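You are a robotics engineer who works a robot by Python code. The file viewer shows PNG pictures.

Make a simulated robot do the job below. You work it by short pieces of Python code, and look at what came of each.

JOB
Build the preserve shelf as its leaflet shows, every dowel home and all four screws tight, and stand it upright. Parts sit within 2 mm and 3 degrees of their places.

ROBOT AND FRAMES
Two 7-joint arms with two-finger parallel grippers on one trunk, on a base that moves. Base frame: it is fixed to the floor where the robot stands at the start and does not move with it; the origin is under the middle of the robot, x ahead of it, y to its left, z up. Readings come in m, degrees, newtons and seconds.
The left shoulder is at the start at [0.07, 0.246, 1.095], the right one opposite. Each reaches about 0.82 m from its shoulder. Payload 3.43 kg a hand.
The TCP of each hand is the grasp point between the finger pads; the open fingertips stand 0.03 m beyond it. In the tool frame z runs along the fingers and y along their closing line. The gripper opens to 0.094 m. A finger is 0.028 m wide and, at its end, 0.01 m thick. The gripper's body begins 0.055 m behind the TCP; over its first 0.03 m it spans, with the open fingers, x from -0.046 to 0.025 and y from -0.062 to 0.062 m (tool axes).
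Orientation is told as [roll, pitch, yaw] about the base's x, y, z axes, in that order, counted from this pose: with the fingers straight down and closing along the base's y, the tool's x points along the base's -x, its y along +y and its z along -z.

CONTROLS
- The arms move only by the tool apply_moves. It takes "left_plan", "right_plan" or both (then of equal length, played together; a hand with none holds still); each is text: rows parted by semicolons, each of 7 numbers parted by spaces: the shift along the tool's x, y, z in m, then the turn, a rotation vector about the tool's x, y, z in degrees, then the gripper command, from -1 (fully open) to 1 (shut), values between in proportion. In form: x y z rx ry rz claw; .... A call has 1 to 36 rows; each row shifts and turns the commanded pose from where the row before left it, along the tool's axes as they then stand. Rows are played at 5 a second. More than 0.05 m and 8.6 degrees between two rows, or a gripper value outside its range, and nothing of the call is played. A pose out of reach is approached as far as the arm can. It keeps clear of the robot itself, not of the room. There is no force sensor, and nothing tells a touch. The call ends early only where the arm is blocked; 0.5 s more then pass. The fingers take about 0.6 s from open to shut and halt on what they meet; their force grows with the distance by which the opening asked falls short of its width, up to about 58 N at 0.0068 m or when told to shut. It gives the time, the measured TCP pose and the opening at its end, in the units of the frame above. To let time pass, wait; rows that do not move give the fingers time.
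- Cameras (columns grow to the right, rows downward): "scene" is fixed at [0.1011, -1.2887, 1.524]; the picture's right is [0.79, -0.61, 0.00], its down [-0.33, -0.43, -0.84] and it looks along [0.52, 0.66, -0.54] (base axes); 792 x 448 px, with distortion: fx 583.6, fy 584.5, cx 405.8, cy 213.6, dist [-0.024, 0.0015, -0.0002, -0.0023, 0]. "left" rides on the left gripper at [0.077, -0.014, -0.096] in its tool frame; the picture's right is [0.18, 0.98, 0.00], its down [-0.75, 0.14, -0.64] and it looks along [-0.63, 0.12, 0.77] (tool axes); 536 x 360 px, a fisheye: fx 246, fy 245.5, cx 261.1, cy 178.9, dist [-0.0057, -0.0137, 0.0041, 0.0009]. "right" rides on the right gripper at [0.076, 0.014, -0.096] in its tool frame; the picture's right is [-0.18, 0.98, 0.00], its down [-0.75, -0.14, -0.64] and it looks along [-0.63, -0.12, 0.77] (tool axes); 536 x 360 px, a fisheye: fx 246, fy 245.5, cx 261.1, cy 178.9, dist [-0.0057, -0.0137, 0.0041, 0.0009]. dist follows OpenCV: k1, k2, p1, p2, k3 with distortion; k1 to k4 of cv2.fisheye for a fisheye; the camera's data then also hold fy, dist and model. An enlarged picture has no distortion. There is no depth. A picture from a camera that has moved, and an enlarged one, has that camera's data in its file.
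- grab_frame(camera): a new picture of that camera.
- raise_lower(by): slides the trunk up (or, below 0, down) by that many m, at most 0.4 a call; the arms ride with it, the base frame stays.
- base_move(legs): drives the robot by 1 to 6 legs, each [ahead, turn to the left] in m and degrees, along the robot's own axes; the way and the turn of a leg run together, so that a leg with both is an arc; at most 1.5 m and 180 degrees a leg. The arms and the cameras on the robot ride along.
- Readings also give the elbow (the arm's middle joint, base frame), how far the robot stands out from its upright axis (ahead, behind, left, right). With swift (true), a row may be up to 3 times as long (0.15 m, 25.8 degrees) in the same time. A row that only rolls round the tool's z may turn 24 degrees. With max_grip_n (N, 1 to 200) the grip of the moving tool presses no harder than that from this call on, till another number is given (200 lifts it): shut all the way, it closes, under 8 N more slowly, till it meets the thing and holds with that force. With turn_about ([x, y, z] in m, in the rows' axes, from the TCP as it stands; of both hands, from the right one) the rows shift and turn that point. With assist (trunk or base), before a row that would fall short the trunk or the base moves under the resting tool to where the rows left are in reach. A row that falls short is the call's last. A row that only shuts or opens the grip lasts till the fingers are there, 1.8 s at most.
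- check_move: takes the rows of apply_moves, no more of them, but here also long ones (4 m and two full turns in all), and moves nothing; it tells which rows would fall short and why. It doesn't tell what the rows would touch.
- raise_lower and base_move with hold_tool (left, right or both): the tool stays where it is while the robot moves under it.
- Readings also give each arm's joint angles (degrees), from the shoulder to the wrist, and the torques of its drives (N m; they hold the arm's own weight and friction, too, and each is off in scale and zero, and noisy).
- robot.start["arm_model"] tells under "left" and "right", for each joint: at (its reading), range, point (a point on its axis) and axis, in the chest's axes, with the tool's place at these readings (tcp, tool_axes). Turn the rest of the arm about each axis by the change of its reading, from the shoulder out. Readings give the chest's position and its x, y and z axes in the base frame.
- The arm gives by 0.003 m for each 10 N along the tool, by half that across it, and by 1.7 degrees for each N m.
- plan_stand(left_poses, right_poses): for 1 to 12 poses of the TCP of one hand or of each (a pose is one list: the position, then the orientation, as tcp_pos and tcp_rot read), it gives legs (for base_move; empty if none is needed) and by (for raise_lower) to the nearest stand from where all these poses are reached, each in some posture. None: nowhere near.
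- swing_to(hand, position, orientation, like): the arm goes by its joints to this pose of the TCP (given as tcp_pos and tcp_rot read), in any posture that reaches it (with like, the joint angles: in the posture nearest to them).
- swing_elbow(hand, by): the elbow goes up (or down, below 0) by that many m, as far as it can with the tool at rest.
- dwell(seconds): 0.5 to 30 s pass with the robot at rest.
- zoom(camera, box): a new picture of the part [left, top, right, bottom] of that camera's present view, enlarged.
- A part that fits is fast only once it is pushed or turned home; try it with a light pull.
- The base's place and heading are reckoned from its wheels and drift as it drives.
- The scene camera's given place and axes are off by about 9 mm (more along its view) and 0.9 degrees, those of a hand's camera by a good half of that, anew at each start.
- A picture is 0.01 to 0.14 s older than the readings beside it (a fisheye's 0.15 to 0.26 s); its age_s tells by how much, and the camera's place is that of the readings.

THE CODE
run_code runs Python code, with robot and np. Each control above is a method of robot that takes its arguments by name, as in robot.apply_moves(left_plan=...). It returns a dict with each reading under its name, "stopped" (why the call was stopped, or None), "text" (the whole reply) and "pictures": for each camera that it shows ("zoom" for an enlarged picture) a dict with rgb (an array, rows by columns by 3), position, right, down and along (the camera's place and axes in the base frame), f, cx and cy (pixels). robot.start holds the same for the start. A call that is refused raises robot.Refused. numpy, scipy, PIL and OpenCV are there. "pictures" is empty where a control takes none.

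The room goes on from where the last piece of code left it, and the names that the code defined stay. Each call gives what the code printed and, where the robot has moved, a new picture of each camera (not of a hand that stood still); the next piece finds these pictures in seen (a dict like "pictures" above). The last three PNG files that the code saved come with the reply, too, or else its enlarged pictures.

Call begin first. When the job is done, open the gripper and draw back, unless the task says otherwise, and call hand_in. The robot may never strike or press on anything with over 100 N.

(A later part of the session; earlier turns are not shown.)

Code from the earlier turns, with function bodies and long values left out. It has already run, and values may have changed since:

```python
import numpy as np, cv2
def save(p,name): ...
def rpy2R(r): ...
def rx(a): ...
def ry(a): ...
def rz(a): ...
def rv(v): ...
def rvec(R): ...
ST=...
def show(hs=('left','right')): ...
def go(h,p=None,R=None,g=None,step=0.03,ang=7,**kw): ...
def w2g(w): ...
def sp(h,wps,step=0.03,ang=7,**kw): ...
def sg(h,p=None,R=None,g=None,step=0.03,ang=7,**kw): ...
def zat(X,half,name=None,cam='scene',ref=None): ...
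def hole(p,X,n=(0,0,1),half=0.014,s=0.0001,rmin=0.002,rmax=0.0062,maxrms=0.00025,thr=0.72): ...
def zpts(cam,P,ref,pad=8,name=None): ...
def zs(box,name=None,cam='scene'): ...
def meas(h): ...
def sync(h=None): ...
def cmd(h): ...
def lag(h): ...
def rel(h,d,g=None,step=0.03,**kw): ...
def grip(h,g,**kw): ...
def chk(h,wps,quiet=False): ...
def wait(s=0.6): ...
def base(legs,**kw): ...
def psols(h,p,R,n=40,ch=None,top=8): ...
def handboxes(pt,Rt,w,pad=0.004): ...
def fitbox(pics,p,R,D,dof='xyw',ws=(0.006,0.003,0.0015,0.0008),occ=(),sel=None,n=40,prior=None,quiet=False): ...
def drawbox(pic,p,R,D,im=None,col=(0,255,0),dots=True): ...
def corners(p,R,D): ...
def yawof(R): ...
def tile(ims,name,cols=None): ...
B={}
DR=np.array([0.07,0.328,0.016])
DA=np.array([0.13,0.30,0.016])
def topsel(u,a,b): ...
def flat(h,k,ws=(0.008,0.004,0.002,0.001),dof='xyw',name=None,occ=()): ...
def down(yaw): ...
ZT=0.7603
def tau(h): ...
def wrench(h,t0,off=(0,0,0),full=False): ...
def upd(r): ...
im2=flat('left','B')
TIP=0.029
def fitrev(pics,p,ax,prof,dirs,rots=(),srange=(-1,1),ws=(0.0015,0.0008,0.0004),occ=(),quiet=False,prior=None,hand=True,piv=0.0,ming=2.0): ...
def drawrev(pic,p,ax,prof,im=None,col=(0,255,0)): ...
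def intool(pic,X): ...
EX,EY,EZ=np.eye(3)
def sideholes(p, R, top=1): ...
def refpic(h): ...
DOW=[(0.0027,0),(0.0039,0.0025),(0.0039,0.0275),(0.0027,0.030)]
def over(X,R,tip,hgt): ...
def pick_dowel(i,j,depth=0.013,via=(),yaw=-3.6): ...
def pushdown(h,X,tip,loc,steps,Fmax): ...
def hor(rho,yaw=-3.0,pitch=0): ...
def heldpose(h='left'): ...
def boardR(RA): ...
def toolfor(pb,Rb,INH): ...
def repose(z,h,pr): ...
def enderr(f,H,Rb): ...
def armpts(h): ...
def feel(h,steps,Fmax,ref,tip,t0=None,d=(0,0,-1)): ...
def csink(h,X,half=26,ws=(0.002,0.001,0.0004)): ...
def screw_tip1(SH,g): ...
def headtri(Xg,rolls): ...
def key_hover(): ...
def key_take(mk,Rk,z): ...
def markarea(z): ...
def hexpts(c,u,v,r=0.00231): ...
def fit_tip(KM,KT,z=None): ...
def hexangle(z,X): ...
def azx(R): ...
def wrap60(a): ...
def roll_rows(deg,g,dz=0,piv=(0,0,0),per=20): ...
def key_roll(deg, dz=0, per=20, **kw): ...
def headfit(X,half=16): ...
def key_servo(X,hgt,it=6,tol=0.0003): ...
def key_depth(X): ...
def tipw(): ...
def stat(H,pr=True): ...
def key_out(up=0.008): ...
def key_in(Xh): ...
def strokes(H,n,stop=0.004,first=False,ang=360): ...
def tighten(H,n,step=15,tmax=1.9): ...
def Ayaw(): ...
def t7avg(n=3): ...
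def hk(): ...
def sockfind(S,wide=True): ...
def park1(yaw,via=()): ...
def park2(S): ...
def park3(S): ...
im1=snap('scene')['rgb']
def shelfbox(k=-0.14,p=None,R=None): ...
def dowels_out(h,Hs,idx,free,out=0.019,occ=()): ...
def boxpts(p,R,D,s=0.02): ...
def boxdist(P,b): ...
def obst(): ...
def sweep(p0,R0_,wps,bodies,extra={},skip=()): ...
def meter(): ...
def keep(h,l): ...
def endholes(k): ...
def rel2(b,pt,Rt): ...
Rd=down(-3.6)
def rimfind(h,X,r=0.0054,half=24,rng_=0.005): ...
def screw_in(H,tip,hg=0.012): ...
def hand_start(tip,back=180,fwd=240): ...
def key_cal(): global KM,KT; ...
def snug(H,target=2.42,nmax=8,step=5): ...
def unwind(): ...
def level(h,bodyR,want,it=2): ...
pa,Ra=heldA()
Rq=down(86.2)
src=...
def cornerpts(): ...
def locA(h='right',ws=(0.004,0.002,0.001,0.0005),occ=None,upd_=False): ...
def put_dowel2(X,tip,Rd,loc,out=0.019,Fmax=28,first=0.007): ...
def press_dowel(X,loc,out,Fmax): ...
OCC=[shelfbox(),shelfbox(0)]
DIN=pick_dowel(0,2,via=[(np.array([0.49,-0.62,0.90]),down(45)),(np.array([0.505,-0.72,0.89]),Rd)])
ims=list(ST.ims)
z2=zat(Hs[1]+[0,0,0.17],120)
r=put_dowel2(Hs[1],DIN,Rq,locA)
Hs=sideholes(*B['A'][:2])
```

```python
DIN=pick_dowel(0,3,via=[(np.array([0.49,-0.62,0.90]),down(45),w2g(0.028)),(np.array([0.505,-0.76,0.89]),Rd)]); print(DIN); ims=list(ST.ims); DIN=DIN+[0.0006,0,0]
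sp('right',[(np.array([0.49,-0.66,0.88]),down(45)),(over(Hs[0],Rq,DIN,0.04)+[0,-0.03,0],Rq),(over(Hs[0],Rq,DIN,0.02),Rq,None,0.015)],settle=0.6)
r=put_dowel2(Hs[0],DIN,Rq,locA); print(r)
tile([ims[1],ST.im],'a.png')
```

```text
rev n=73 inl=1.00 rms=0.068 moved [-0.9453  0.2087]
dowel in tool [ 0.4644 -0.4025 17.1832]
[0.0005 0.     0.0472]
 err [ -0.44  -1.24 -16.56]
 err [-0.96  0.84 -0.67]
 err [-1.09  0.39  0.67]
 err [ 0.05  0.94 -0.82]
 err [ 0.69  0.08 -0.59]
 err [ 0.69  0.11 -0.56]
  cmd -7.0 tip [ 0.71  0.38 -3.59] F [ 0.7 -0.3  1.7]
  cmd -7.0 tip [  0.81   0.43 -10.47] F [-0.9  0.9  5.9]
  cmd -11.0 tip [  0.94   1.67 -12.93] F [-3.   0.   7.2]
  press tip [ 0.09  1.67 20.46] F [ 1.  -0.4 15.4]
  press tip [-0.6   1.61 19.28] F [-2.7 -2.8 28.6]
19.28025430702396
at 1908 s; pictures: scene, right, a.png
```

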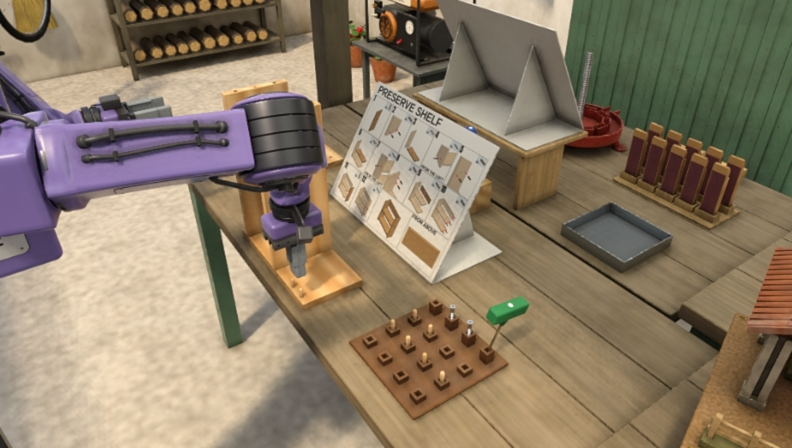

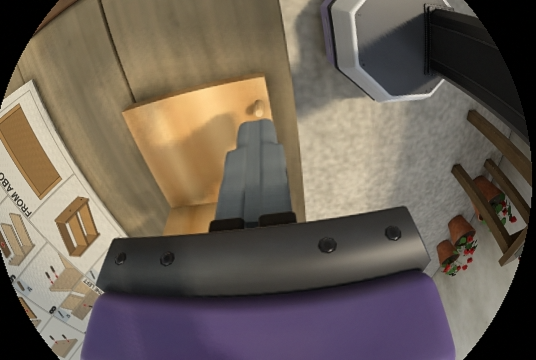

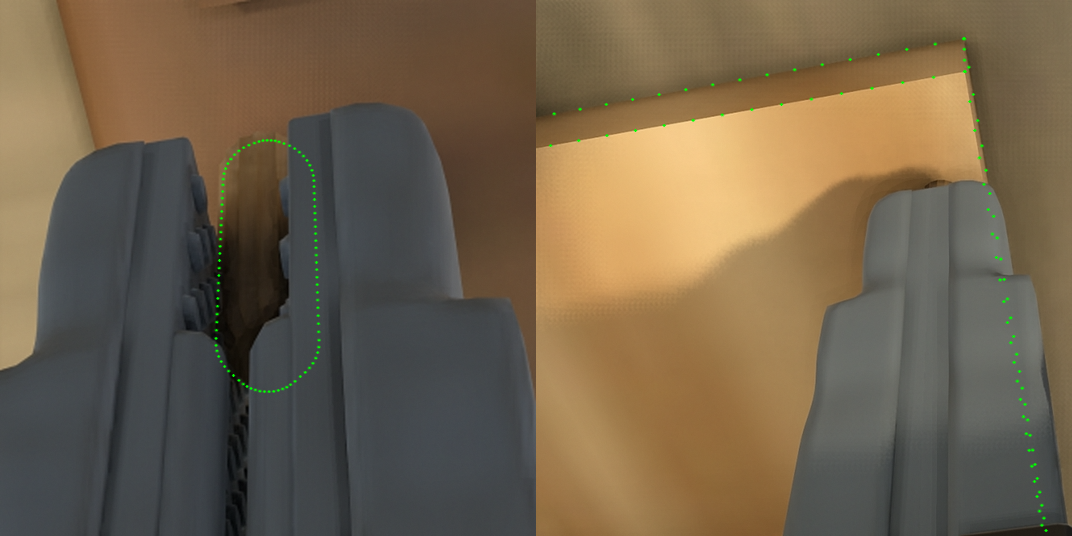

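```python
Hr=(Hs[0]+Hs[1])/2; print(Hr)
def vpose(X,yaw,d=0.13,dz=0.089,pitch=-48):
    return np.array(X)-rz(yaw)@np.array([d,0,0])+[0,0,dz],rpy2R([0,pitch,yaw])
V2=vpose(Hr,125,0.115); V1=vpose(Hr,86,0.125)
sp('right',[(cmd('right')[0]+[0.01,-0.05,0.04],None,-1),V2],settle=0.6); show(['right'])
DOCC=[(Hs[k]+[0,0,0.0095],np.eye(3),np.array([0.008,0.008,0.019])) for k in (0,1)]
z=zpts('right',corners(*B['A'])[[0,1,4,5]].tolist()+[Hs[2]],refpic('right'),10)
B['A']=fitbox([z],*B['A'],dof='xyzw',ws=(0.004,0.002,0.001,0.0005),occ=OCC+DOCC,n=60); print(B['A'][0],yawof(B['A'][1])); Hz=sideholes(*B['A'][:2]); ims=[drawbox(z,*B['A'])]
B['A'][0][2]=ZT+0.008; Hs=sideholes(*B['A'][:2])
z=zpts('right',np.r_[Hz[:2],Hz[:2]+[0,0,0.02]],refpic('right'),12); im=None
for k in (0,1):
    p_,_=fitrev([z],Hz[k]+[0,0,0.019],-EZ,DOW,[EZ],srange=(-1,0.004)); print(k,(p_-Hz[k])*1000); im=drawrev(z,p_,-EZ,DOW,im)
tile(ims+[im],'a.png')
```

```text
[ 0.4825 -0.4798  0.7763]
right [0.547, -0.5732, 0.8653] [0.2, -47.9, 125.0] w 0.0934 q [66.3, 17.7, 86.6, 33.9, -16.6, -105.0, -87.5] el [0.3287, -0.7403, 1.1356]
base [0.0071, -0.4261, -2.1] chest [0.0106, -0.4269, 1.2488] t 1911.9
fit n=514 inl=0.78 rms=0.081 sd [0.0101 0.028  0.0173 0.006 ]
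[ 0.5448 -0.377   0.7686] -3.709965312830886
rev n=46 inl=0.87 rms=0.073 moved [0.222]
0 [ 0.     0.    19.222]
rev n=46 inl=0.89 rms=0.071 moved [0.2289]
1 [ 0.      0.     19.2289]
at 1912 s; pictures: scene, right, left, a.png
```

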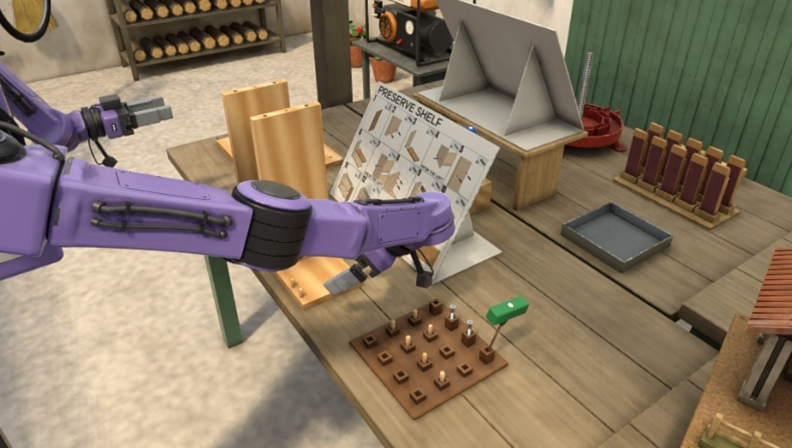

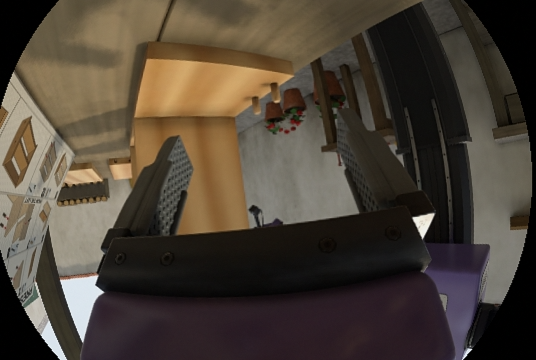

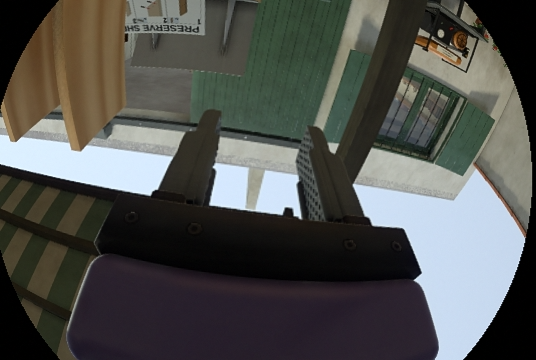

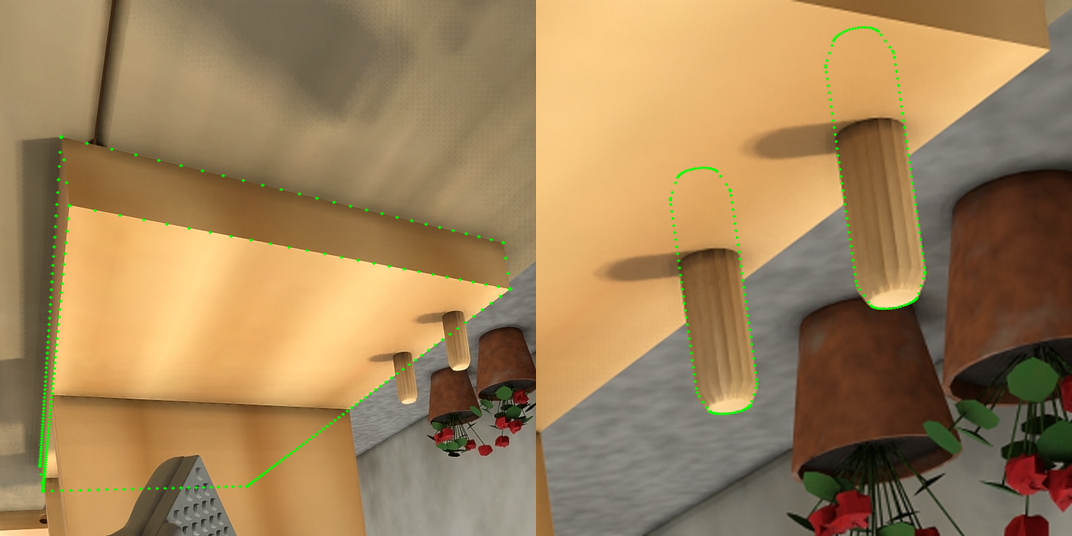

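```python
sp('right',[(np.array([0.50,-0.66,0.97]),rpy2R([0,-20,70])),(np.array([0.42,-0.74,1.05]),down(10))])
sg('left',[0.40,0.02,1.05],hor(0,-3.8))
base([[0.16,0]]); show()
pr_,Rr_,_=B['rail']; yr=yawof(Rr_)
for sgn in (90,-90):
    W=[(np.array([0.60,0.05,1.05]),hor(0,0,45)),(np.array([0.62,0.06,1.0]),down(0)),(np.array([0.6547,0.079,0.92]),down(yr+sgn)),(np.array([0.6547,0.079,ZT+0.033]),None),(np.array([0.6547,0.079,0.92]),None),(np.array([0.62,0.06,1.0]),down(0)),(np.array([0.60,0.05,1.05]),hor(0,0,45)),(np.array([0.57,0.02,1.05]),hor(0,0,0))]
    print(sgn); chk('left',W[:4]); chk('left',W)
```

```text
base [0.1688, -0.432, -1.8] out [0.475, 0.272, 0.578, 0.59]
left [0.5579, 0.0145, 1.0494] [-65.2, -89.9, 61.2] w 0.05 q [37.7, 116.6, 84.1, 130.4, -104.6, 67.5, -33.7] el [0.1904, 0.0879, 1.331]
right [0.5788, -0.7448, 1.052] [0.1, 0.0, 10.2] w 0.0934 q [121.0, 73.4, 54.9, 122.4, -55.9, -97.4, 63.5] el [0.3188, -0.955, 1.2899]
base [0.1688, -0.432, -1.8] chest [0.1688, -0.4318, 1.25] t 1919.6
90
every row is in reach
every row is in reach
-90
every row is in reach
every row is in reach
at 1920 s; pictures: scene, right, left
```

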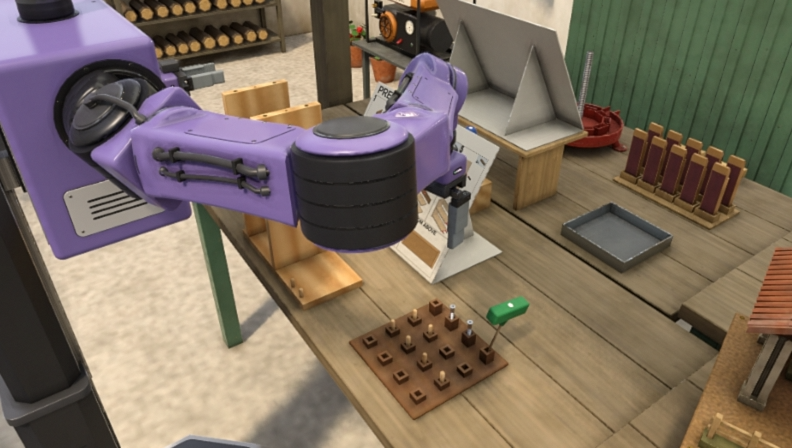

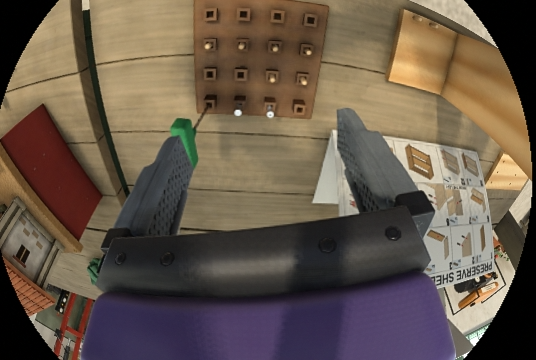

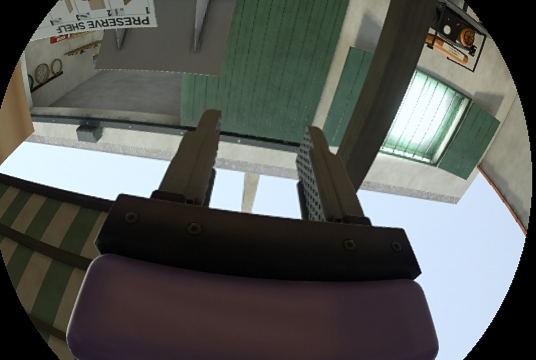

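```python
sp('left',[(np.array([0.60,0.05,1.05]),hor(0,0,45),-1),(np.array([0.66,0.07,0.98]),down(0))],settle=0.6); show(['left'])
im1=flat('left','rail'); im2=flat('left','B'); tile([im1,im2],'a.png')
```

```text
left [0.6597, 0.0717, 0.9798] [0.2, -0.3, 0.0] w 0.0935 q [34.2, 76.2, 142.8, 87.4, -68.3, -105.4, 41.0] el [0.3235, 0.0877, 1.1912]
base [0.1688, -0.432, -1.9] chest [0.1682, -0.4325, 1.2505] t 1923.7
fit n=320 inl=1.00 rms=0.098 sd [0.0068 0.026  0.004 ]
rail [0.6542 0.0761 0.7683] yaw -3.78 
Traceback (most recent call last):
  File "code187", line 2, in <module>
    im1=flat('left','rail'); im2=flat('left','B'); tile([im1,im2],'a.png')
                                 ~~~~^^^^^^^^^^^^
ValueError: need at least one array to concatenate
at 1924 s; pictures: scene, left, 2977_zoom.png, 2979_zoom.png
```

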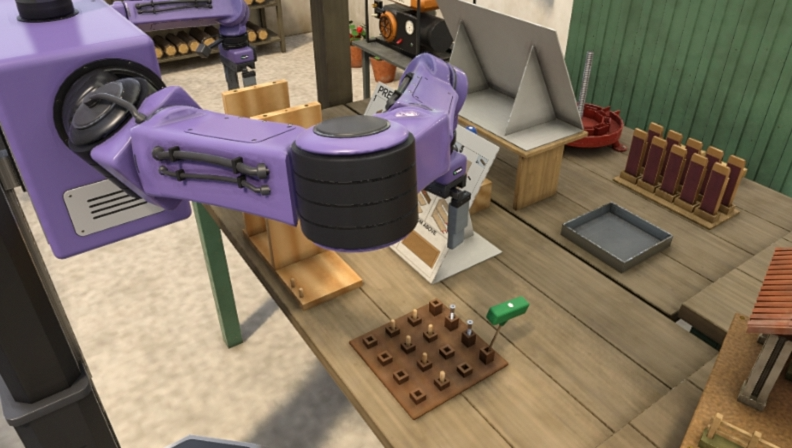

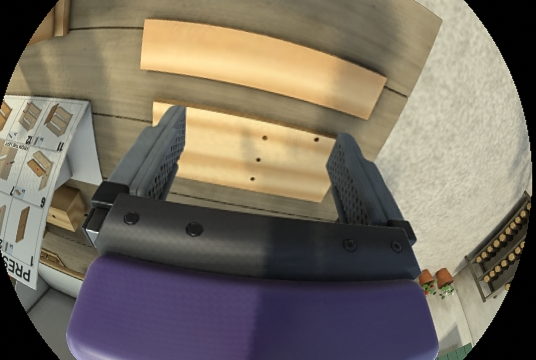

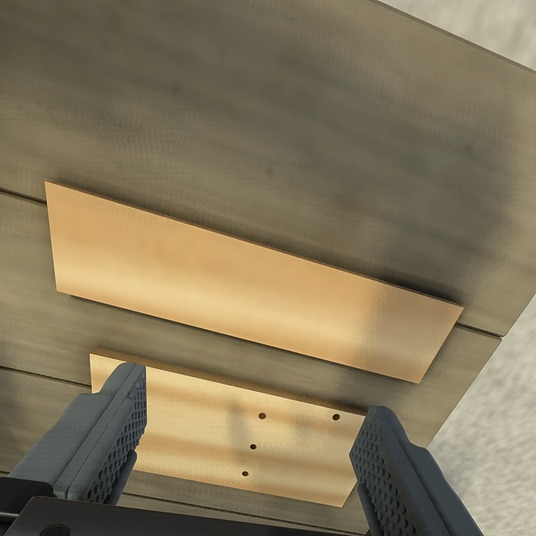

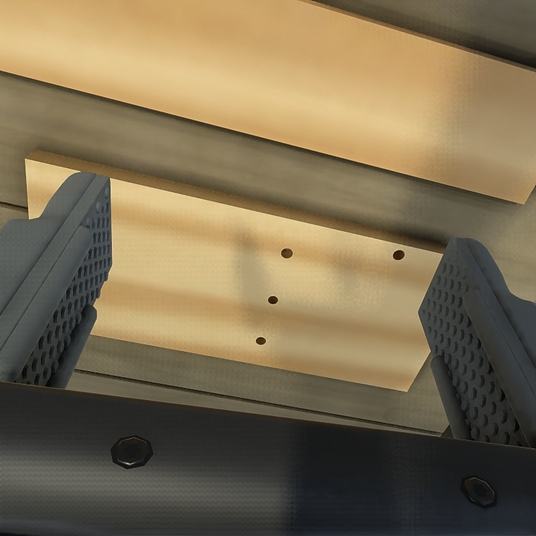

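```python
pr_,Rr_,_=B['rail']; Rg=down(yawof(Rr_)+90); Pg=np.r_[pr_[:2],ZT+0.0325]
sp('left',[(Pg+[0,0,0.09],Rg,-1),(Pg+[0,0,0.03],None,None,0.015)],settle=0.6); show(['left'])
z=zpts('left',corners(*B['rail']),refpic('left'),10); f=fitbox([z],*B['rail'],dof='xyw',ws=(0.004,0.002,0.001),sel=topsel,prior=[3,3,1,1,1,1]); t=intool(z,f[0]); print(t*1000,yawof(f[1])); im=drawbox(z,*f)
rel('left',z['tR']@np.array([t[0],t[1],t[2]-0.0245]),step=0.008,settle=0.6,free=False); print(meas('left')[0]-[0,0,ZT],np.round(lag('left'),1))
grip('left',w2g(0.078)); grip('left',1,settle=0.6); print('w',ST.r['left_width'],np.round(lag('left'),1))
pt,Rt=meas('left'); INH=(Rt.T@(f[0]-pt),Rt.T@f[1]); print(INH[0])
rel('left',[0,0,0.03],step=0.006,settle=0.6); rel('left',[0,0,0.07],settle=0.6); print('w',ST.r['left_width'])
hp=heldpose(); z=zpts('left',corners(*hp,DR),refpic('left'),10); f=fitbox([z],*hp,DR,dof='xyzuvw',ws=(0.004,0.002,0.001),prior=[2,2,2,2,2,2]); print(intool(z,f[0])*1000,rvec(z['tR'].T@f[1]@INH[1].T))
tile([im,drawbox(z,*f)],'a.png')
```

```text
left [0.6531, 0.0764, 0.8235] [0.3, 0.1, 86.1] w 0.0935 q [41.7, 68.5, 114.6, 72.1, -77.8, -77.0, 111.7] el [0.3529, 0.0669, 1.1586]
base [0.1688, -0.432, -1.8] chest [0.1686, -0.4302, 1.249] t 1928.2
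fit n=113 inl=1.00 rms=0.162 sd [0.1651 2.4178 0.0398]
[ 0.5177 -0.7033 54.9073] -3.8142311328451597
[0.6536 0.077  0.0318] [ 0.9 -1.   0.5  0.1 -0.2  0.1]
w 0.0697 [ 0.4 -0.9  0.3  0.1 -0.2  0.1]
[0.0008 0.0001 0.024 ]
w 0.0697
fit n=60 inl=1.00 rms=0.018 sd [0.0399 0.4993 0.1338 0.0732 0.4859 0.0218]
[ 0.4549  0.378  23.5961] [-0.0575  0.0057 -0.0049]
at 1936 s; pictures: scene, left, a.png
```

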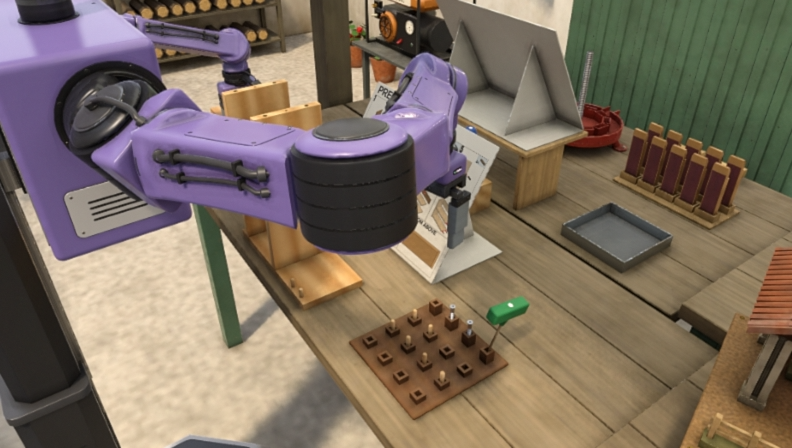

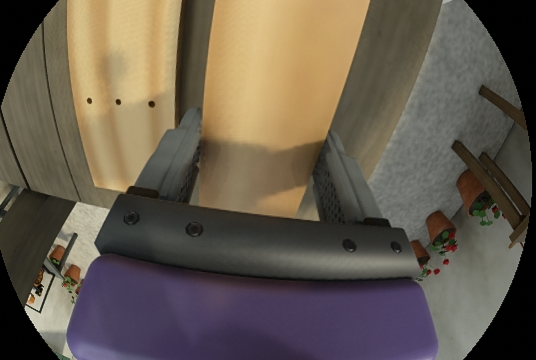

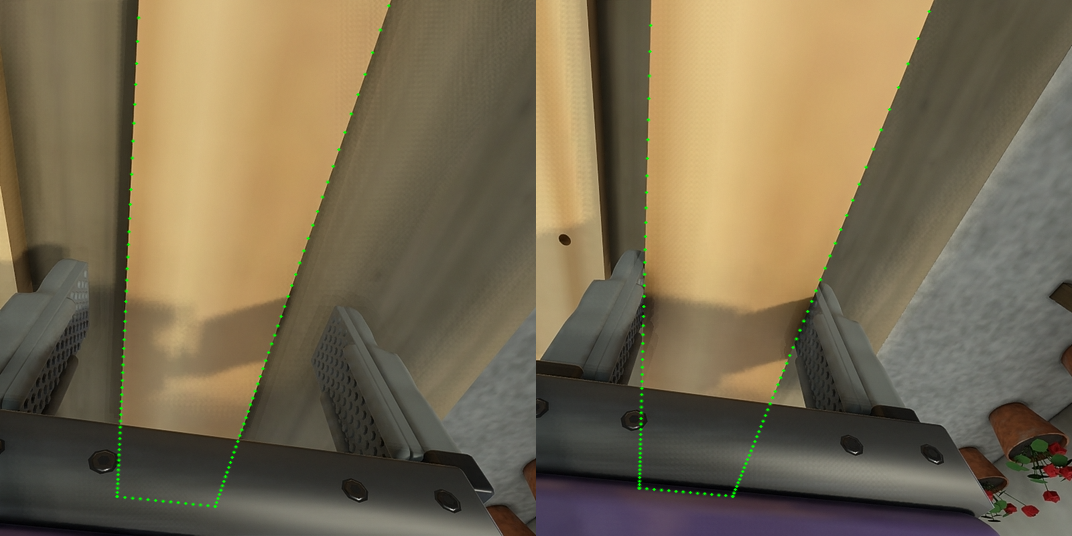

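```python
SYM=[np.eye(3),rx(180),ry(180),rz(180)]
def nearest(Rin,Rt,Rwant): return min([Rin@S_ for S_ in SYM],key=lambda Q:np.linalg.norm(rvec(Rt@Q@Rwant.T)))
yA=yawof(B['A'][1]); Rr=boardR(B['A'][1]@rz(90))
INH=(np.array([0.0006,0.0001,0.0238]),nearest(INH[1],hor(0,yA),Rr)); print(rvec(hor(0,yA)@INH[1]@Rr.T))
W=[(np.array([0.63,0.07,0.98]),down(40)),(np.array([0.62,0.06,1.0]),down(0)),(np.array([0.60,0.05,1.04]),hor(0,0,45)),(np.array([0.57,0.02,1.04]),hor(0,yA,0))]
EXO={'s1':shelfbox(),'s2':shelfbox(0),'A':B['A']}
sweep(*cmd('left'),W,[(INH[0],INH[1],DR)],EXO)
sp('left',W,ang=6,settle=0.5); show(['left'])
base([[-0.16,0]])
Hr=(Hs[0]+Hs[1])/2; pl_,Rl_=toolfor(Hr+[0,0,0.164+0.05],Rr,INH); print(pl_)
W=[(np.array([0.40,-0.15,1.01]),Rl_),(np.array([0.40,pl_[1],pl_[2]]),None),(pl_,None)]
sweep(*cmd('left'),W,[(INH[0],INH[1],DR)],EXO); chk('left',W+[(pl_-[0,0,0.065],None)])
```

```text
[-0.0975 -0.1217 -0.2406]
clear {'table': 0.108, 'key': 0.701, 'tray': 0.568, 'leaf': 0.108, 'nbr': 1.042, 's1': 0.159, 's2': 0.299, 'A': 0.172}
left [0.5691, 0.0193, 1.0408] [-39.3, -89.8, 35.7] w 0.0697 q [115.0, 144.5, 39.0, 127.7, -152.7, 15.7, 15.8] el [0.0596, 0.0038, 1.1354]
base [0.1688, -0.432, -1.8] chest [0.1678, -0.4313, 1.2504] t 1943.4
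base [0.0116, -0.4312, -2.0] out [0.474, 0.272, 0.525, 0.59]
[ 0.4571 -0.4817  0.991 ]
clear {'table': 0.066, 'key': 0.319, 'tray': 0.131, 'leaf': 0.226, 'nbr': 0.608, 's1': 0.054, 's2': 0.045, 'A': 0.05}
every row is in reach
at 1946 s; pictures: scene, right, left
```

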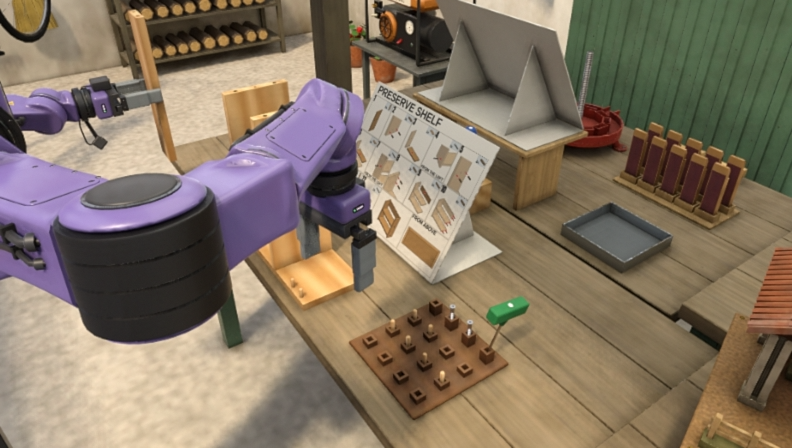

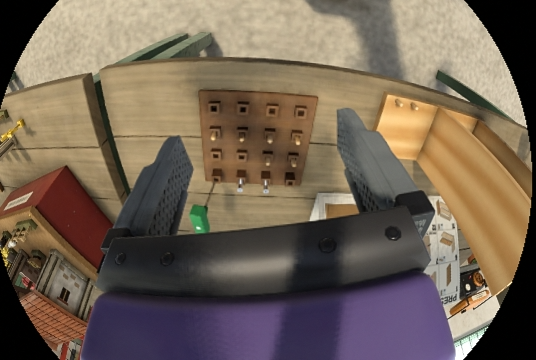

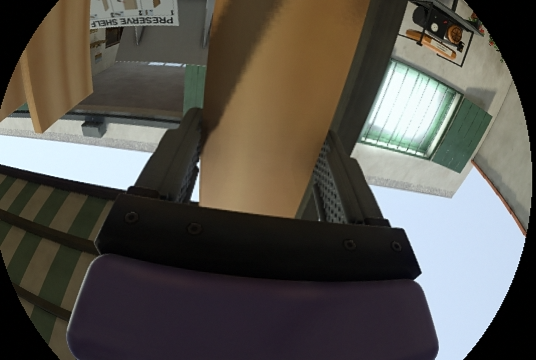

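```python
sp('left',W[:1],step=0.02,settle=0.5); show(['left'])
sp('left',W[1:],step=0.02,settle=0.5); show(['left'])
V2=vpose(Hr,120,0.115)
sp('right',[(np.array([0.50,-0.68,0.97]),rpy2R([0,-20,70])),V2],settle=0.6); show(['right'])
```

```text
left [0.4001, -0.1502, 1.0077] [-64.4, -89.9, 60.8] w 0.0697 q [122.8, 144.2, 4.6, 139.8, -98.7, 29.0, -70.8] el [-0.0872, -0.0058, 1.0997]
base [0.0116, -0.4312, -2.0] chest [0.0104, -0.4258, 1.2505] t 1948.5
left hand would fall short: row 5, 6, 7, 8, 9 (row 5: joint 1, 2 at its end (1 is at the shoulder); short by 0.028 m and 0.0 degrees; another posture of the arm reaches the last pose; with assist the robot looks for a place from which the rows are in reach)
Traceback (most recent call last):
  File "code190", line 2, in <module>
    sp('left',W[1:],step=0.02,settle=0.5); show(['left'])
    ~~^^^^^^^^^^^^^^^^^^^^^^^^^^^^^^^^^^^
RuntimeError: not in reach
at 1949 s; pictures: scene, left
```

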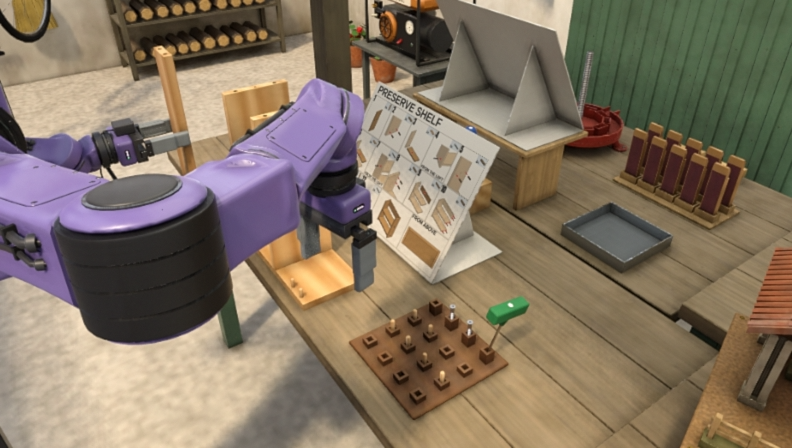

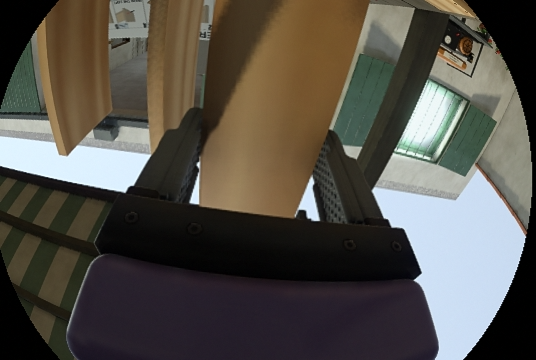

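```python
p,R=cmd('left'); psols('left',p,R,n=50,top=12)
sg('left',[0.41,-0.08,1.0],settle=0.5); show(['left'])
r=upd(robot.swing_elbow(hand='left',by=0.12)); wait(0.5); sync('left'); show(['left'])
W=[(np.array([0.40,-0.20,1.0]),Rl_),(np.array([0.40,pl_[1],pl_[2]]),None),(pl_,None)]
chk('left',W+[(pl_-[0,0,0.065],None)])
```

```text
[128  96 -10 140 131 -80 147] marg 4 elbow [ 0.06  0.53 -0.05]
[110  38  -4 140 -99 144 -86] marg 4 elbow [0.29 0.43 0.05]
[164  91 -47 140 134 -85 150] marg 4 elbow [ 0.08  0.54 -0.03]
[111  51  -2 140 -97 129 -83] marg 4 elbow [0.25 0.47 0.04]
[109  81   6 140 143 -95 158] marg 4 elbow [ 0.12  0.53 -0.01]
[ 38  89  78 140 -95  86 -79] marg 4 elbow [ 0.09  0.54 -0.03]
[122 108  -2 140 -95  67 -77] marg 4 elbow [ 0.01  0.52 -0.07]
[-27  88 144 140 -95  84 -79] marg 3 elbow [ 0.08  0.54 -0.03]
[-27  88 144 140 134 -84 150] marg 3 elbow [ 0.08  0.54 -0.03]
[ 109   26   -6  140 -141 -161 -128] marg 3 elbow [0.32 0.38 0.06]
[123 144   4 140 -98  29 -72] marg 3 elbow [-0.11  0.42 -0.15]
[123 144   4 140  97 -29 123] marg 3 elbow [-0.11  0.42 -0.15]
left [0.4129, -0.0803, 1.0006] [-82.0, -89.9, 78.3] w 0.0697 q [114.9, 129.8, 16.8, 133.2, -102.7, 37.1, -53.4] el [-0.0548, 0.0503, 1.148]
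base [0.0116, -0.4312, -2.0] chest [0.0104, -0.4256, 1.2507] t 1950.2
left [0.4118, -0.0818, 1.0024] [9.1, -90.0, -12.4] w 0.0697 q [41.7, 95.5, 75.3, 131.7, -97.5, 78.9, -61.9] el [0.0966, 0.1087, 1.2537]
base [0.0116, -0.4312, -2.0] chest [0.0111, -0.4258, 1.2619] t 1953.6
every row is in reach
at 1954 s; pictures: scene, left
```

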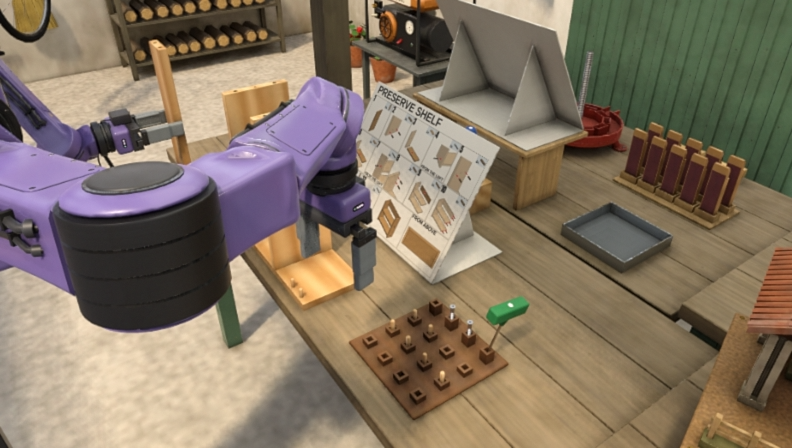

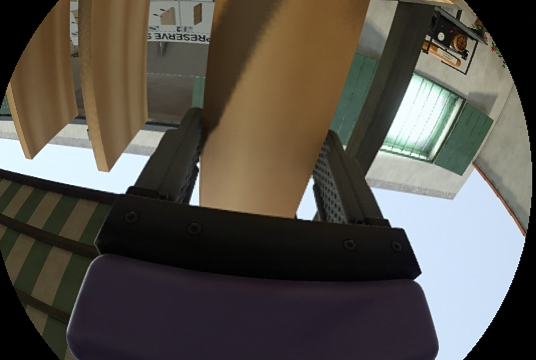

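```python
sp('left',W,step=0.02,settle=0.5); show(['left'])
V2=vpose(Hr,120,0.115)
sp('right',[(np.array([0.50,-0.68,0.97]),rpy2R([0,-20,70])),V2],settle=0.6); show(['right'])
```

```text
left [0.4541, -0.4784, 0.9874] [15.1, -89.7, -18.7] w 0.0697 q [37.9, 16.8, 87.2, 105.4, -87.7, 108.9, -122.3] el [0.2643, -0.1332, 1.0281]
base [0.0116, -0.4312, -2.0] chest [0.0117, -0.4255, 1.2542] t 1959.3
right [0.5396, -0.5848, 0.8639] [-0.2, -48.0, 120.2] w 0.0934 q [67.8, 25.3, 80.8, 45.3, -15.1, -94.2, -88.7] el [0.3202, -0.7798, 1.1454]
base [0.0116, -0.4312, -2.0] chest [0.0104, -0.426, 1.2548] t 1964.1
at 1964 s; pictures: scene, right, left
```

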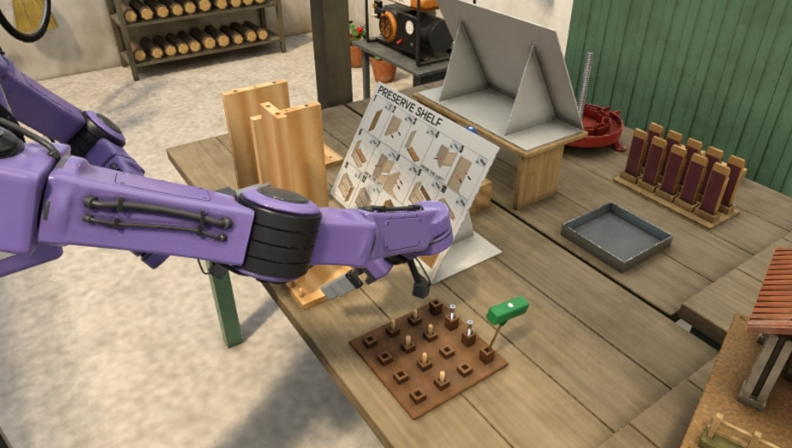

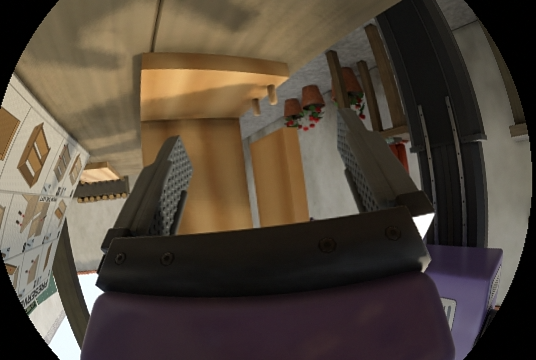

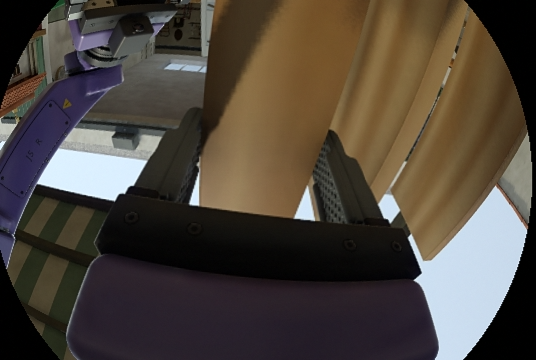

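```python
sync('left'); rel('left',[0,0,-0.02],step=0.007,settle=0.6,free=False)
src='''
def viewA(h='right',ws=(0.005,0.003,0.0015,0.0007,0.0004),extra=()):
    z=zpts(h,corners(*B['A'])[[0,1,4,5]].tolist()+[Hs[2],Hs[4]],refpic(h),10); p0,R0_,D=B['A']
    p,R,D=fitbox([z],p0,R0_,D,dof='xyzw',ws=ws,occ=OCC+DOCC+list(extra),n=60,quiet=True); ST.im=drawbox(z,p,R,D)
    Q=R0_@R.T; print('A seen at',np.round((p-p0)*1000,2),'%.2f'%(yawof(R)-yawof(R0_))); return p0+Q@(z['tp']-p),Q@z['tR']
'''
open('lib30.py','w').write(src); exec(src)
DOCC=[(Hs[k]+[0,0,0.0095],np.eye(3),np.array([0.009,0.009,0.02])) for k in (0,1)]; OCC=[shelfbox(),shelfbox(0)]
KP=np.array([Hr+Rr[:,0]*s*0.04+Rr[:,2]*u*0.01+[0,0,t] for s in(-1,1) for u in(-1,1) for t in(0,0.10)])
def railview():
    hp=heldpose(); vp=viewA(extra=[(hp[0],hp[1],DR+0.008)]); imA=ST.im; z=repose(zpts('right',KP,refpic('right'),8),'right',vp)
    for k in (0,1):
        p_,_=fitrev([z],Hs[k]+[0,0,0.019],-EZ,DOW,[z['right']*[1,1,0]/np.linalg.norm(z['right'][:2]),EZ],srange=(-1,0.016),quiet=True); print('  dowel',k,np.round((p_-Hs[k])*1000,2))
    return z,vp,imA
z2_,vp2,imA2=railview()
V1=vpose(Hr,80,0.125); sg('right',*V1,settle=0.6)
z1_,vp1,imA1=railview()
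hp=heldpose(); LH=handboxes(*meas('left'),0.07)
for zz in ([z1_],[z2_],[z1_,z2_]):
    f=fitbox(zz,*hp,DR,dof='xyzuvw',ws=(0.005,0.003,0.0015,0.0007),prior=[5,5,5,.5,.5,.5],occ=LH); e,r=enderr(f,Hr,Rr); print(np.round(e*1000,2),np.round(r,2))
tile([imA1,imA2,drawbox(z1_,*f),drawbox(z2_,*f)],'a.png',2)
```

```text
A seen at [0.31 0.25 0.22] -0.10
  dowel 0 [ 0.01  0.01 19.1 ]
  dowel 1 [ 0.01  0.   19.59]
A seen at [-0.3   0.48  0.53] -0.03
  dowel 0 [-0.02  0.   18.99]
  dowel 1 [-0.74  0.22 23.79]
fit n=127 inl=0.75 rms=0.137 sd [0.2572 0.9651 0.3344 0.2401 0.0675 0.0843]
[-10.96 -26.57  32.2 ] [-4.47  0.93 -0.8 ]
fit n=141 inl=0.99 rms=0.053 sd [0.0788 0.1311 0.0551 0.0331 0.0235 0.0305]
[-5.83  5.79 26.  ] [ 0.31  0.38 -0.78]
fit n=276 inl=0.87 rms=0.110 sd [0.0771 0.1183 0.0202 0.0544 0.0311 0.0241]
[-3.61  1.67 27.41] [-0.2  -0.11 -0.17]
at 1968 s; pictures: scene, right, left, a.png
```

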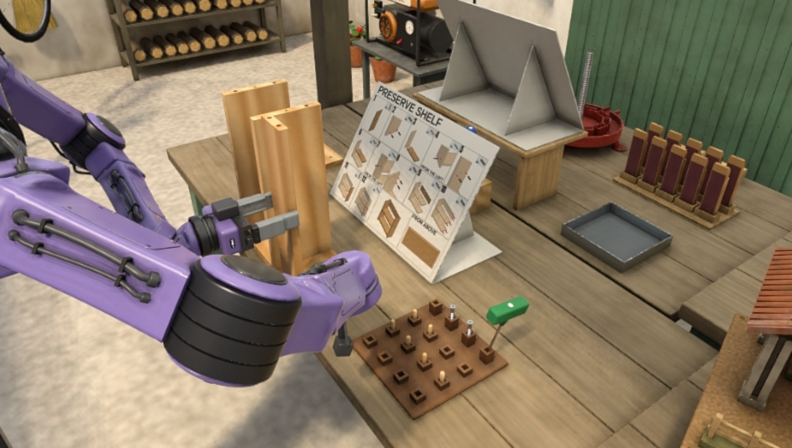

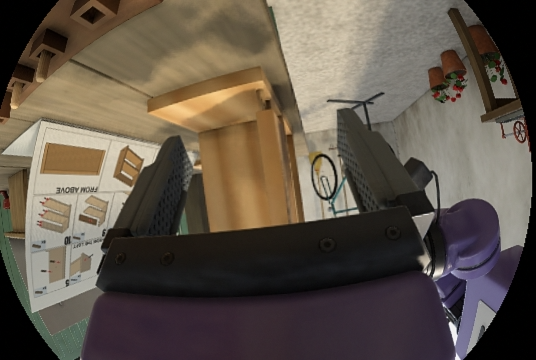

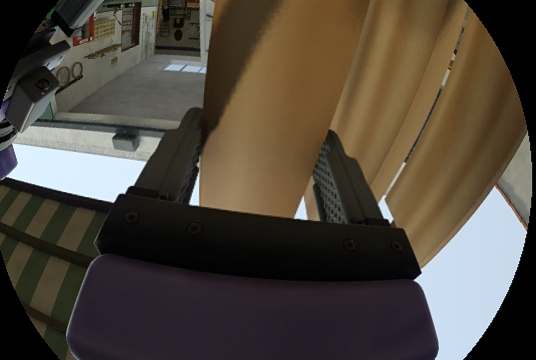

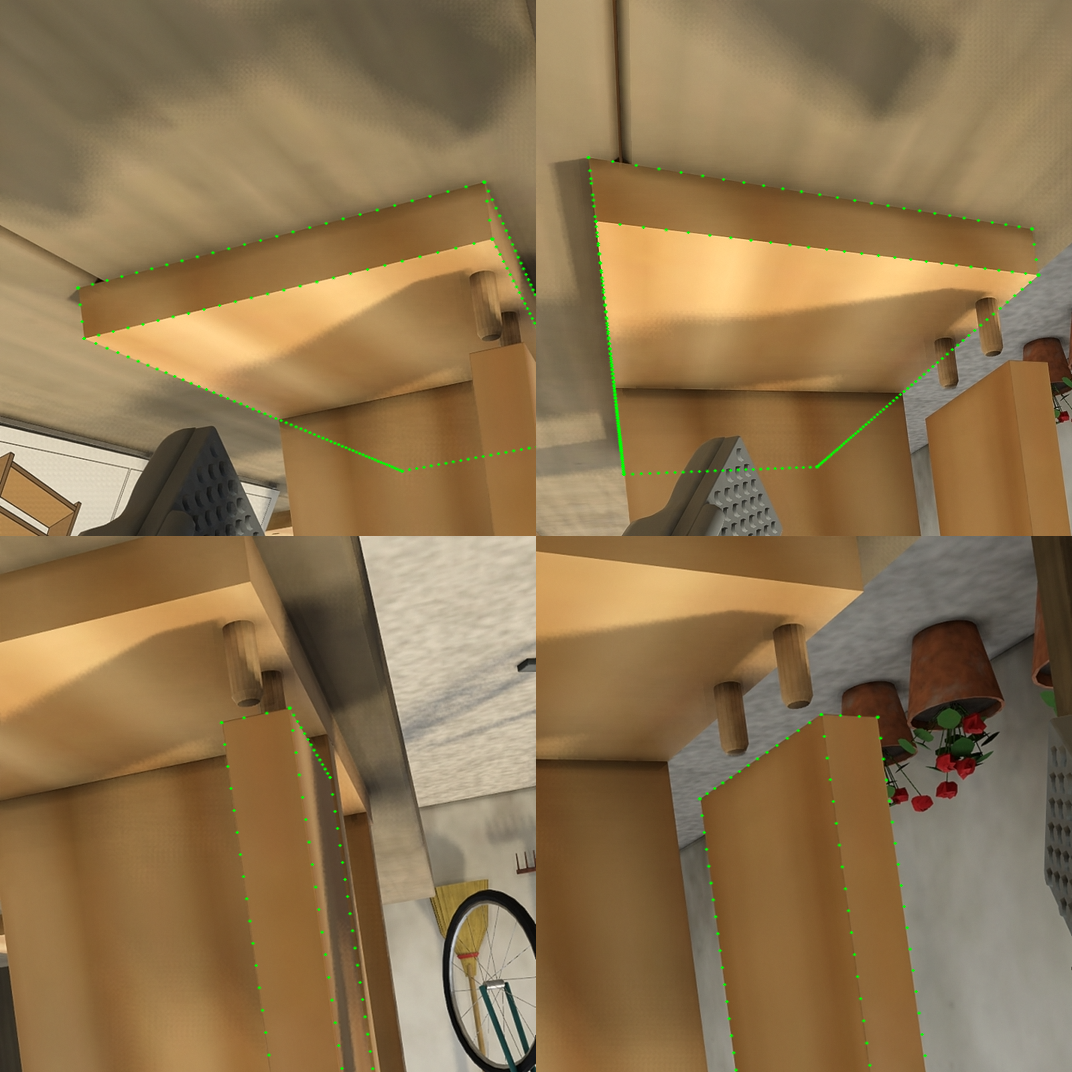

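```python
print('FK',np.round(enderr(hp,Hr,Rr)[0]*1000,2),np.round(enderr(hp,Hr,Rr)[1],2))
for dof in ('xyzuv','xyz'):
  for zz in ([z2_],[z1_,z2_]):
    f=fitbox(zz,hp[0]+[-0.001,0.0,0],hp[1],DR,dof=dof,ws=(0.003,0.0015,0.0007),occ=LH,quiet=True); e,r=enderr(f,Hr,Rr); print(dof,len(zz),np.round(e*1000,2),np.round(r,2))
zl=zs([170,0,500,240],None,'left')
s2=shelfbox(0); s1=shelfbox(); occ=[(hp[0],hp[1],DR+0.003)]
f2=fitbox([zl],*s2,dof='xy',ws=(0.005,0.003,0.0015,0.0007),occ=occ); print('s2',(f2[0]-s2[0])*1000)
f1=fitbox([zl],*s1,dof='xy',ws=(0.005,0.003,0.0015,0.0007),occ=occ+[s2]); print('s1',(f1[0]-s1[0])*1000)
fr=fitbox([zl],*hp,DR,dof='xyuv',ws=(0.003,0.0015,0.0007)); e,r=enderr(fr,Hr,Rr); print('rail',np.round(e*1000,2),np.round(r,2))
save(drawbox(zl,*fr,im=drawbox(zl,*f1,im=drawbox(zl,*f2))),'c.png')
```

```text
FK [-3.5   3.62 25.87] [ 0.02  0.2  -0.19]
xyzuv 1 [-4.45  3.05 26.9 ] [-0.01  0.25 -0.19]
xyzuv 2 [-3.61  1.65 27.41] [-0.2  -0.09 -0.19]
xyz 1 [-4.39  3.03 26.92] [ 0.02  0.2  -0.19]
xyz 2 [-3.72  1.64 27.42] [ 0.02  0.2  -0.19]
fit n=121 inl=0.91 rms=0.105 sd [0.0643 0.0449]
s2 [-0.3629  1.7393  0.    ]
fit n=222 inl=0.53 rms=0.114 sd [0.047  0.0528]
s1 [-5.3463 -7.3115  0.    ]
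fit n=85 inl=1.00 rms=0.050 sd [0.0521 0.0154 0.0108 0.0358]
rail [-3.62  3.48 25.86] [ 0.04  0.08 -0.19]
at 1968 s; pictures: c.png
```

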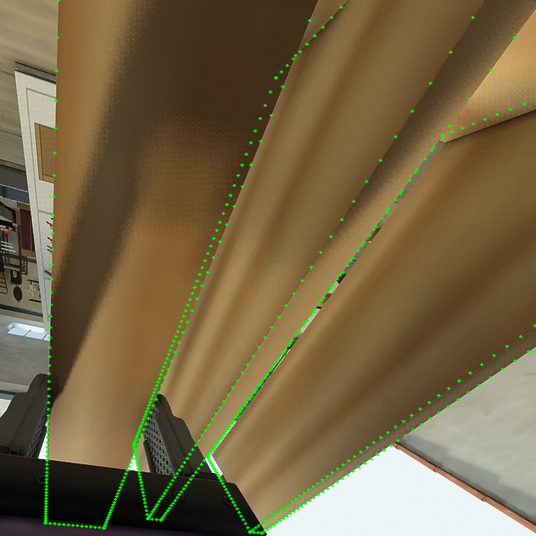

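```python
INH=(intool(zl,fr[0]),zl['tR'].T@fr[1])
def railnow():
    zl=zs([170,0,500,240],None,'left'); hp=(zl['tp']+zl['tR']@INH[0],zl['tR']@INH[1])
    f2=fitbox([zl],*shelfbox(0),dof='xy',ws=(0.004,0.002,0.0007),occ=[(hp[0],hp[1],DR+0.003)],quiet=True); d=f2[0]-shelfbox(0)[0]; g=(hp[0]-d+[0,0,0.0015],hp[1])
    vp=viewA(ws=(0.003,0.0015,0.0007,0.0004),extra=[(g[0],g[1],DR+0.008)]); z=repose(zpts('right',KP,refpic('right'),8),'right',vp)
    f=fitbox([z],*g,DR,dof='xz',ws=(0.002,0.001,0.0005),occ=handboxes(*meas('left'),0.07),quiet=True); ST.z=z; ST.f=f
    print('   left-cam',np.round(enderr(g,Hr,Rr)[0]*1000,2)); return enderr(f,Hr,Rr)
for k in range(6):
    e,r=railnow(); e=e-[0,0,0.0215]; print('err',np.round(e*1000,2),np.round(r,2))
    if np.linalg.norm(e[:2])<0.0005 and abs(e[2])<0.0012 and np.abs(r).max()<0.3: break
    if k==5: break
    g=1 if k==0 else 0.7; Q=rv(-r*g); c=ST.f[0]+ST.f[1]@[0,0.164,0]; p,R=cmd('left'); go('left',c-e*g+Q@(p-c),Q@R,step=0.005,settle=0.6,free=False)
save(drawbox(ST.z,*ST.f),'c.png')
```

```text
A seen at [-0.3   0.48  0.53] -0.03
   left-cam [-3.26  1.74 27.36]
err [-3.69  1.74  6.21] [ 0.04  0.08 -0.19]
A seen at [-0.35  0.69  0.5 ] -0.08
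   left-cam [ 0.2  -0.8  21.04]
err [-0.28 -0.8  -0.12] [ 0.02  0.05 -0.24]
A seen at [-0.22  0.63  0.45] -0.07
   left-cam [-0.19  0.32 21.73]
err [-0.6   0.32  0.43] [-0.01  0.18  0.3 ]
A seen at [-0.22  0.63  0.44] -0.08
   left-cam [-0.13 -0.01 21.26]
err [-0.32 -0.01 -0.11] [0.03 0.08 0.24]
at 1972 s; pictures: scene, left, c.png
```

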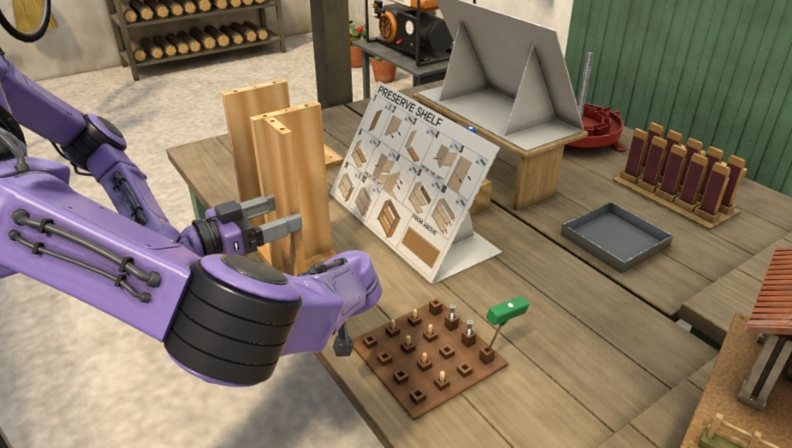

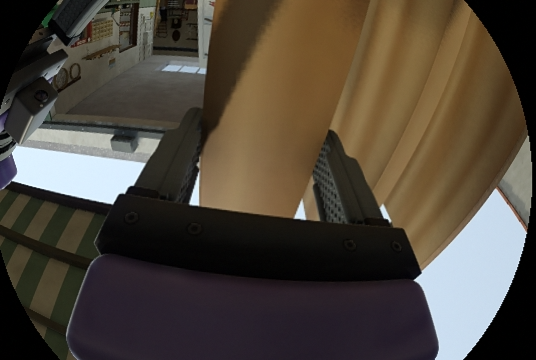

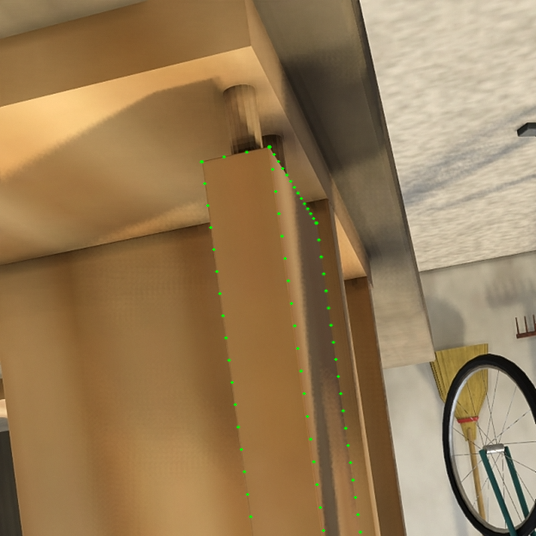

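```python
def railgap():
    vp=viewA(ws=(0.003,0.0015,0.0007,0.0004),extra=[(ST.f[0],ST.f[1],DR+0.008)]); z=repose(zpts('right',KP,refpic('right'),8),'right',vp)
    g=(np.r_[ST.f[0][:2],heldpose()[0][2]+ST.dz],ST.f[1])
    f=fitbox([z],*g,DR,dof='xzv',ws=(0.002,0.001,0.0005),occ=handboxes(*meas('left'),0.07),quiet=True); ST.z=z; ST.f=f; ST.dz=f[0][2]-heldpose()[0][2]; return enderr(f,Hr,Rr)
ST.dz=0.0015; tL0=tau('left')
for d in (0.003,0.003,0.003,0.003):
    rel('left',[0,0,-d],step=0.002,free=False,settle=0.5); e,r=railgap(); F=wrench('left',tL0,INH[0]); print('end',np.round(e*1000,2),np.round(r,2),'F',np.round(F,1),'lag',np.round(lag('left'),1))
    if F[2]>10 or ST.bad: break
save(drawbox(ST.z,*ST.f),'c.png')
```

```text
A seen at [0.31 1.   0.52] -0.11
end [-0.4  -0.01 17.84] [0.03 0.12 0.24] F [-0.1  0.2  0.2] lag [ 0.5  0.3 -0.  -0.  -0.4 -0.4]
A seen at [0.27 1.19 0.51] 0.01
end [ 0.17 -0.01 16.37] [ 0.03 -0.4   0.24] F [-1.1  0.1  4.7] lag [ 0.7  0.7 -1.3 -0.2  0.1 -0.3]
A seen at [0.55 0.4  0.44] 0.03
end [ 0.07 -0.01 15.62] [ 0.03 -0.68  0.24] F [-1.6  0.4  8.8] lag [ 1.8  1.6 -3.8  0.   0.2 -0.2]
A seen at [0.67 0.65 0.19] 0.02
end [ 0.04 -0.01 14.81] [ 0.03 -0.78  0.24] F [-1.7  0.8 12.2] lag [ 1.8  1.3 -5.6 -0.1  0.3 -0.2]
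at 1977 s; pictures: scene, left, c.png
```

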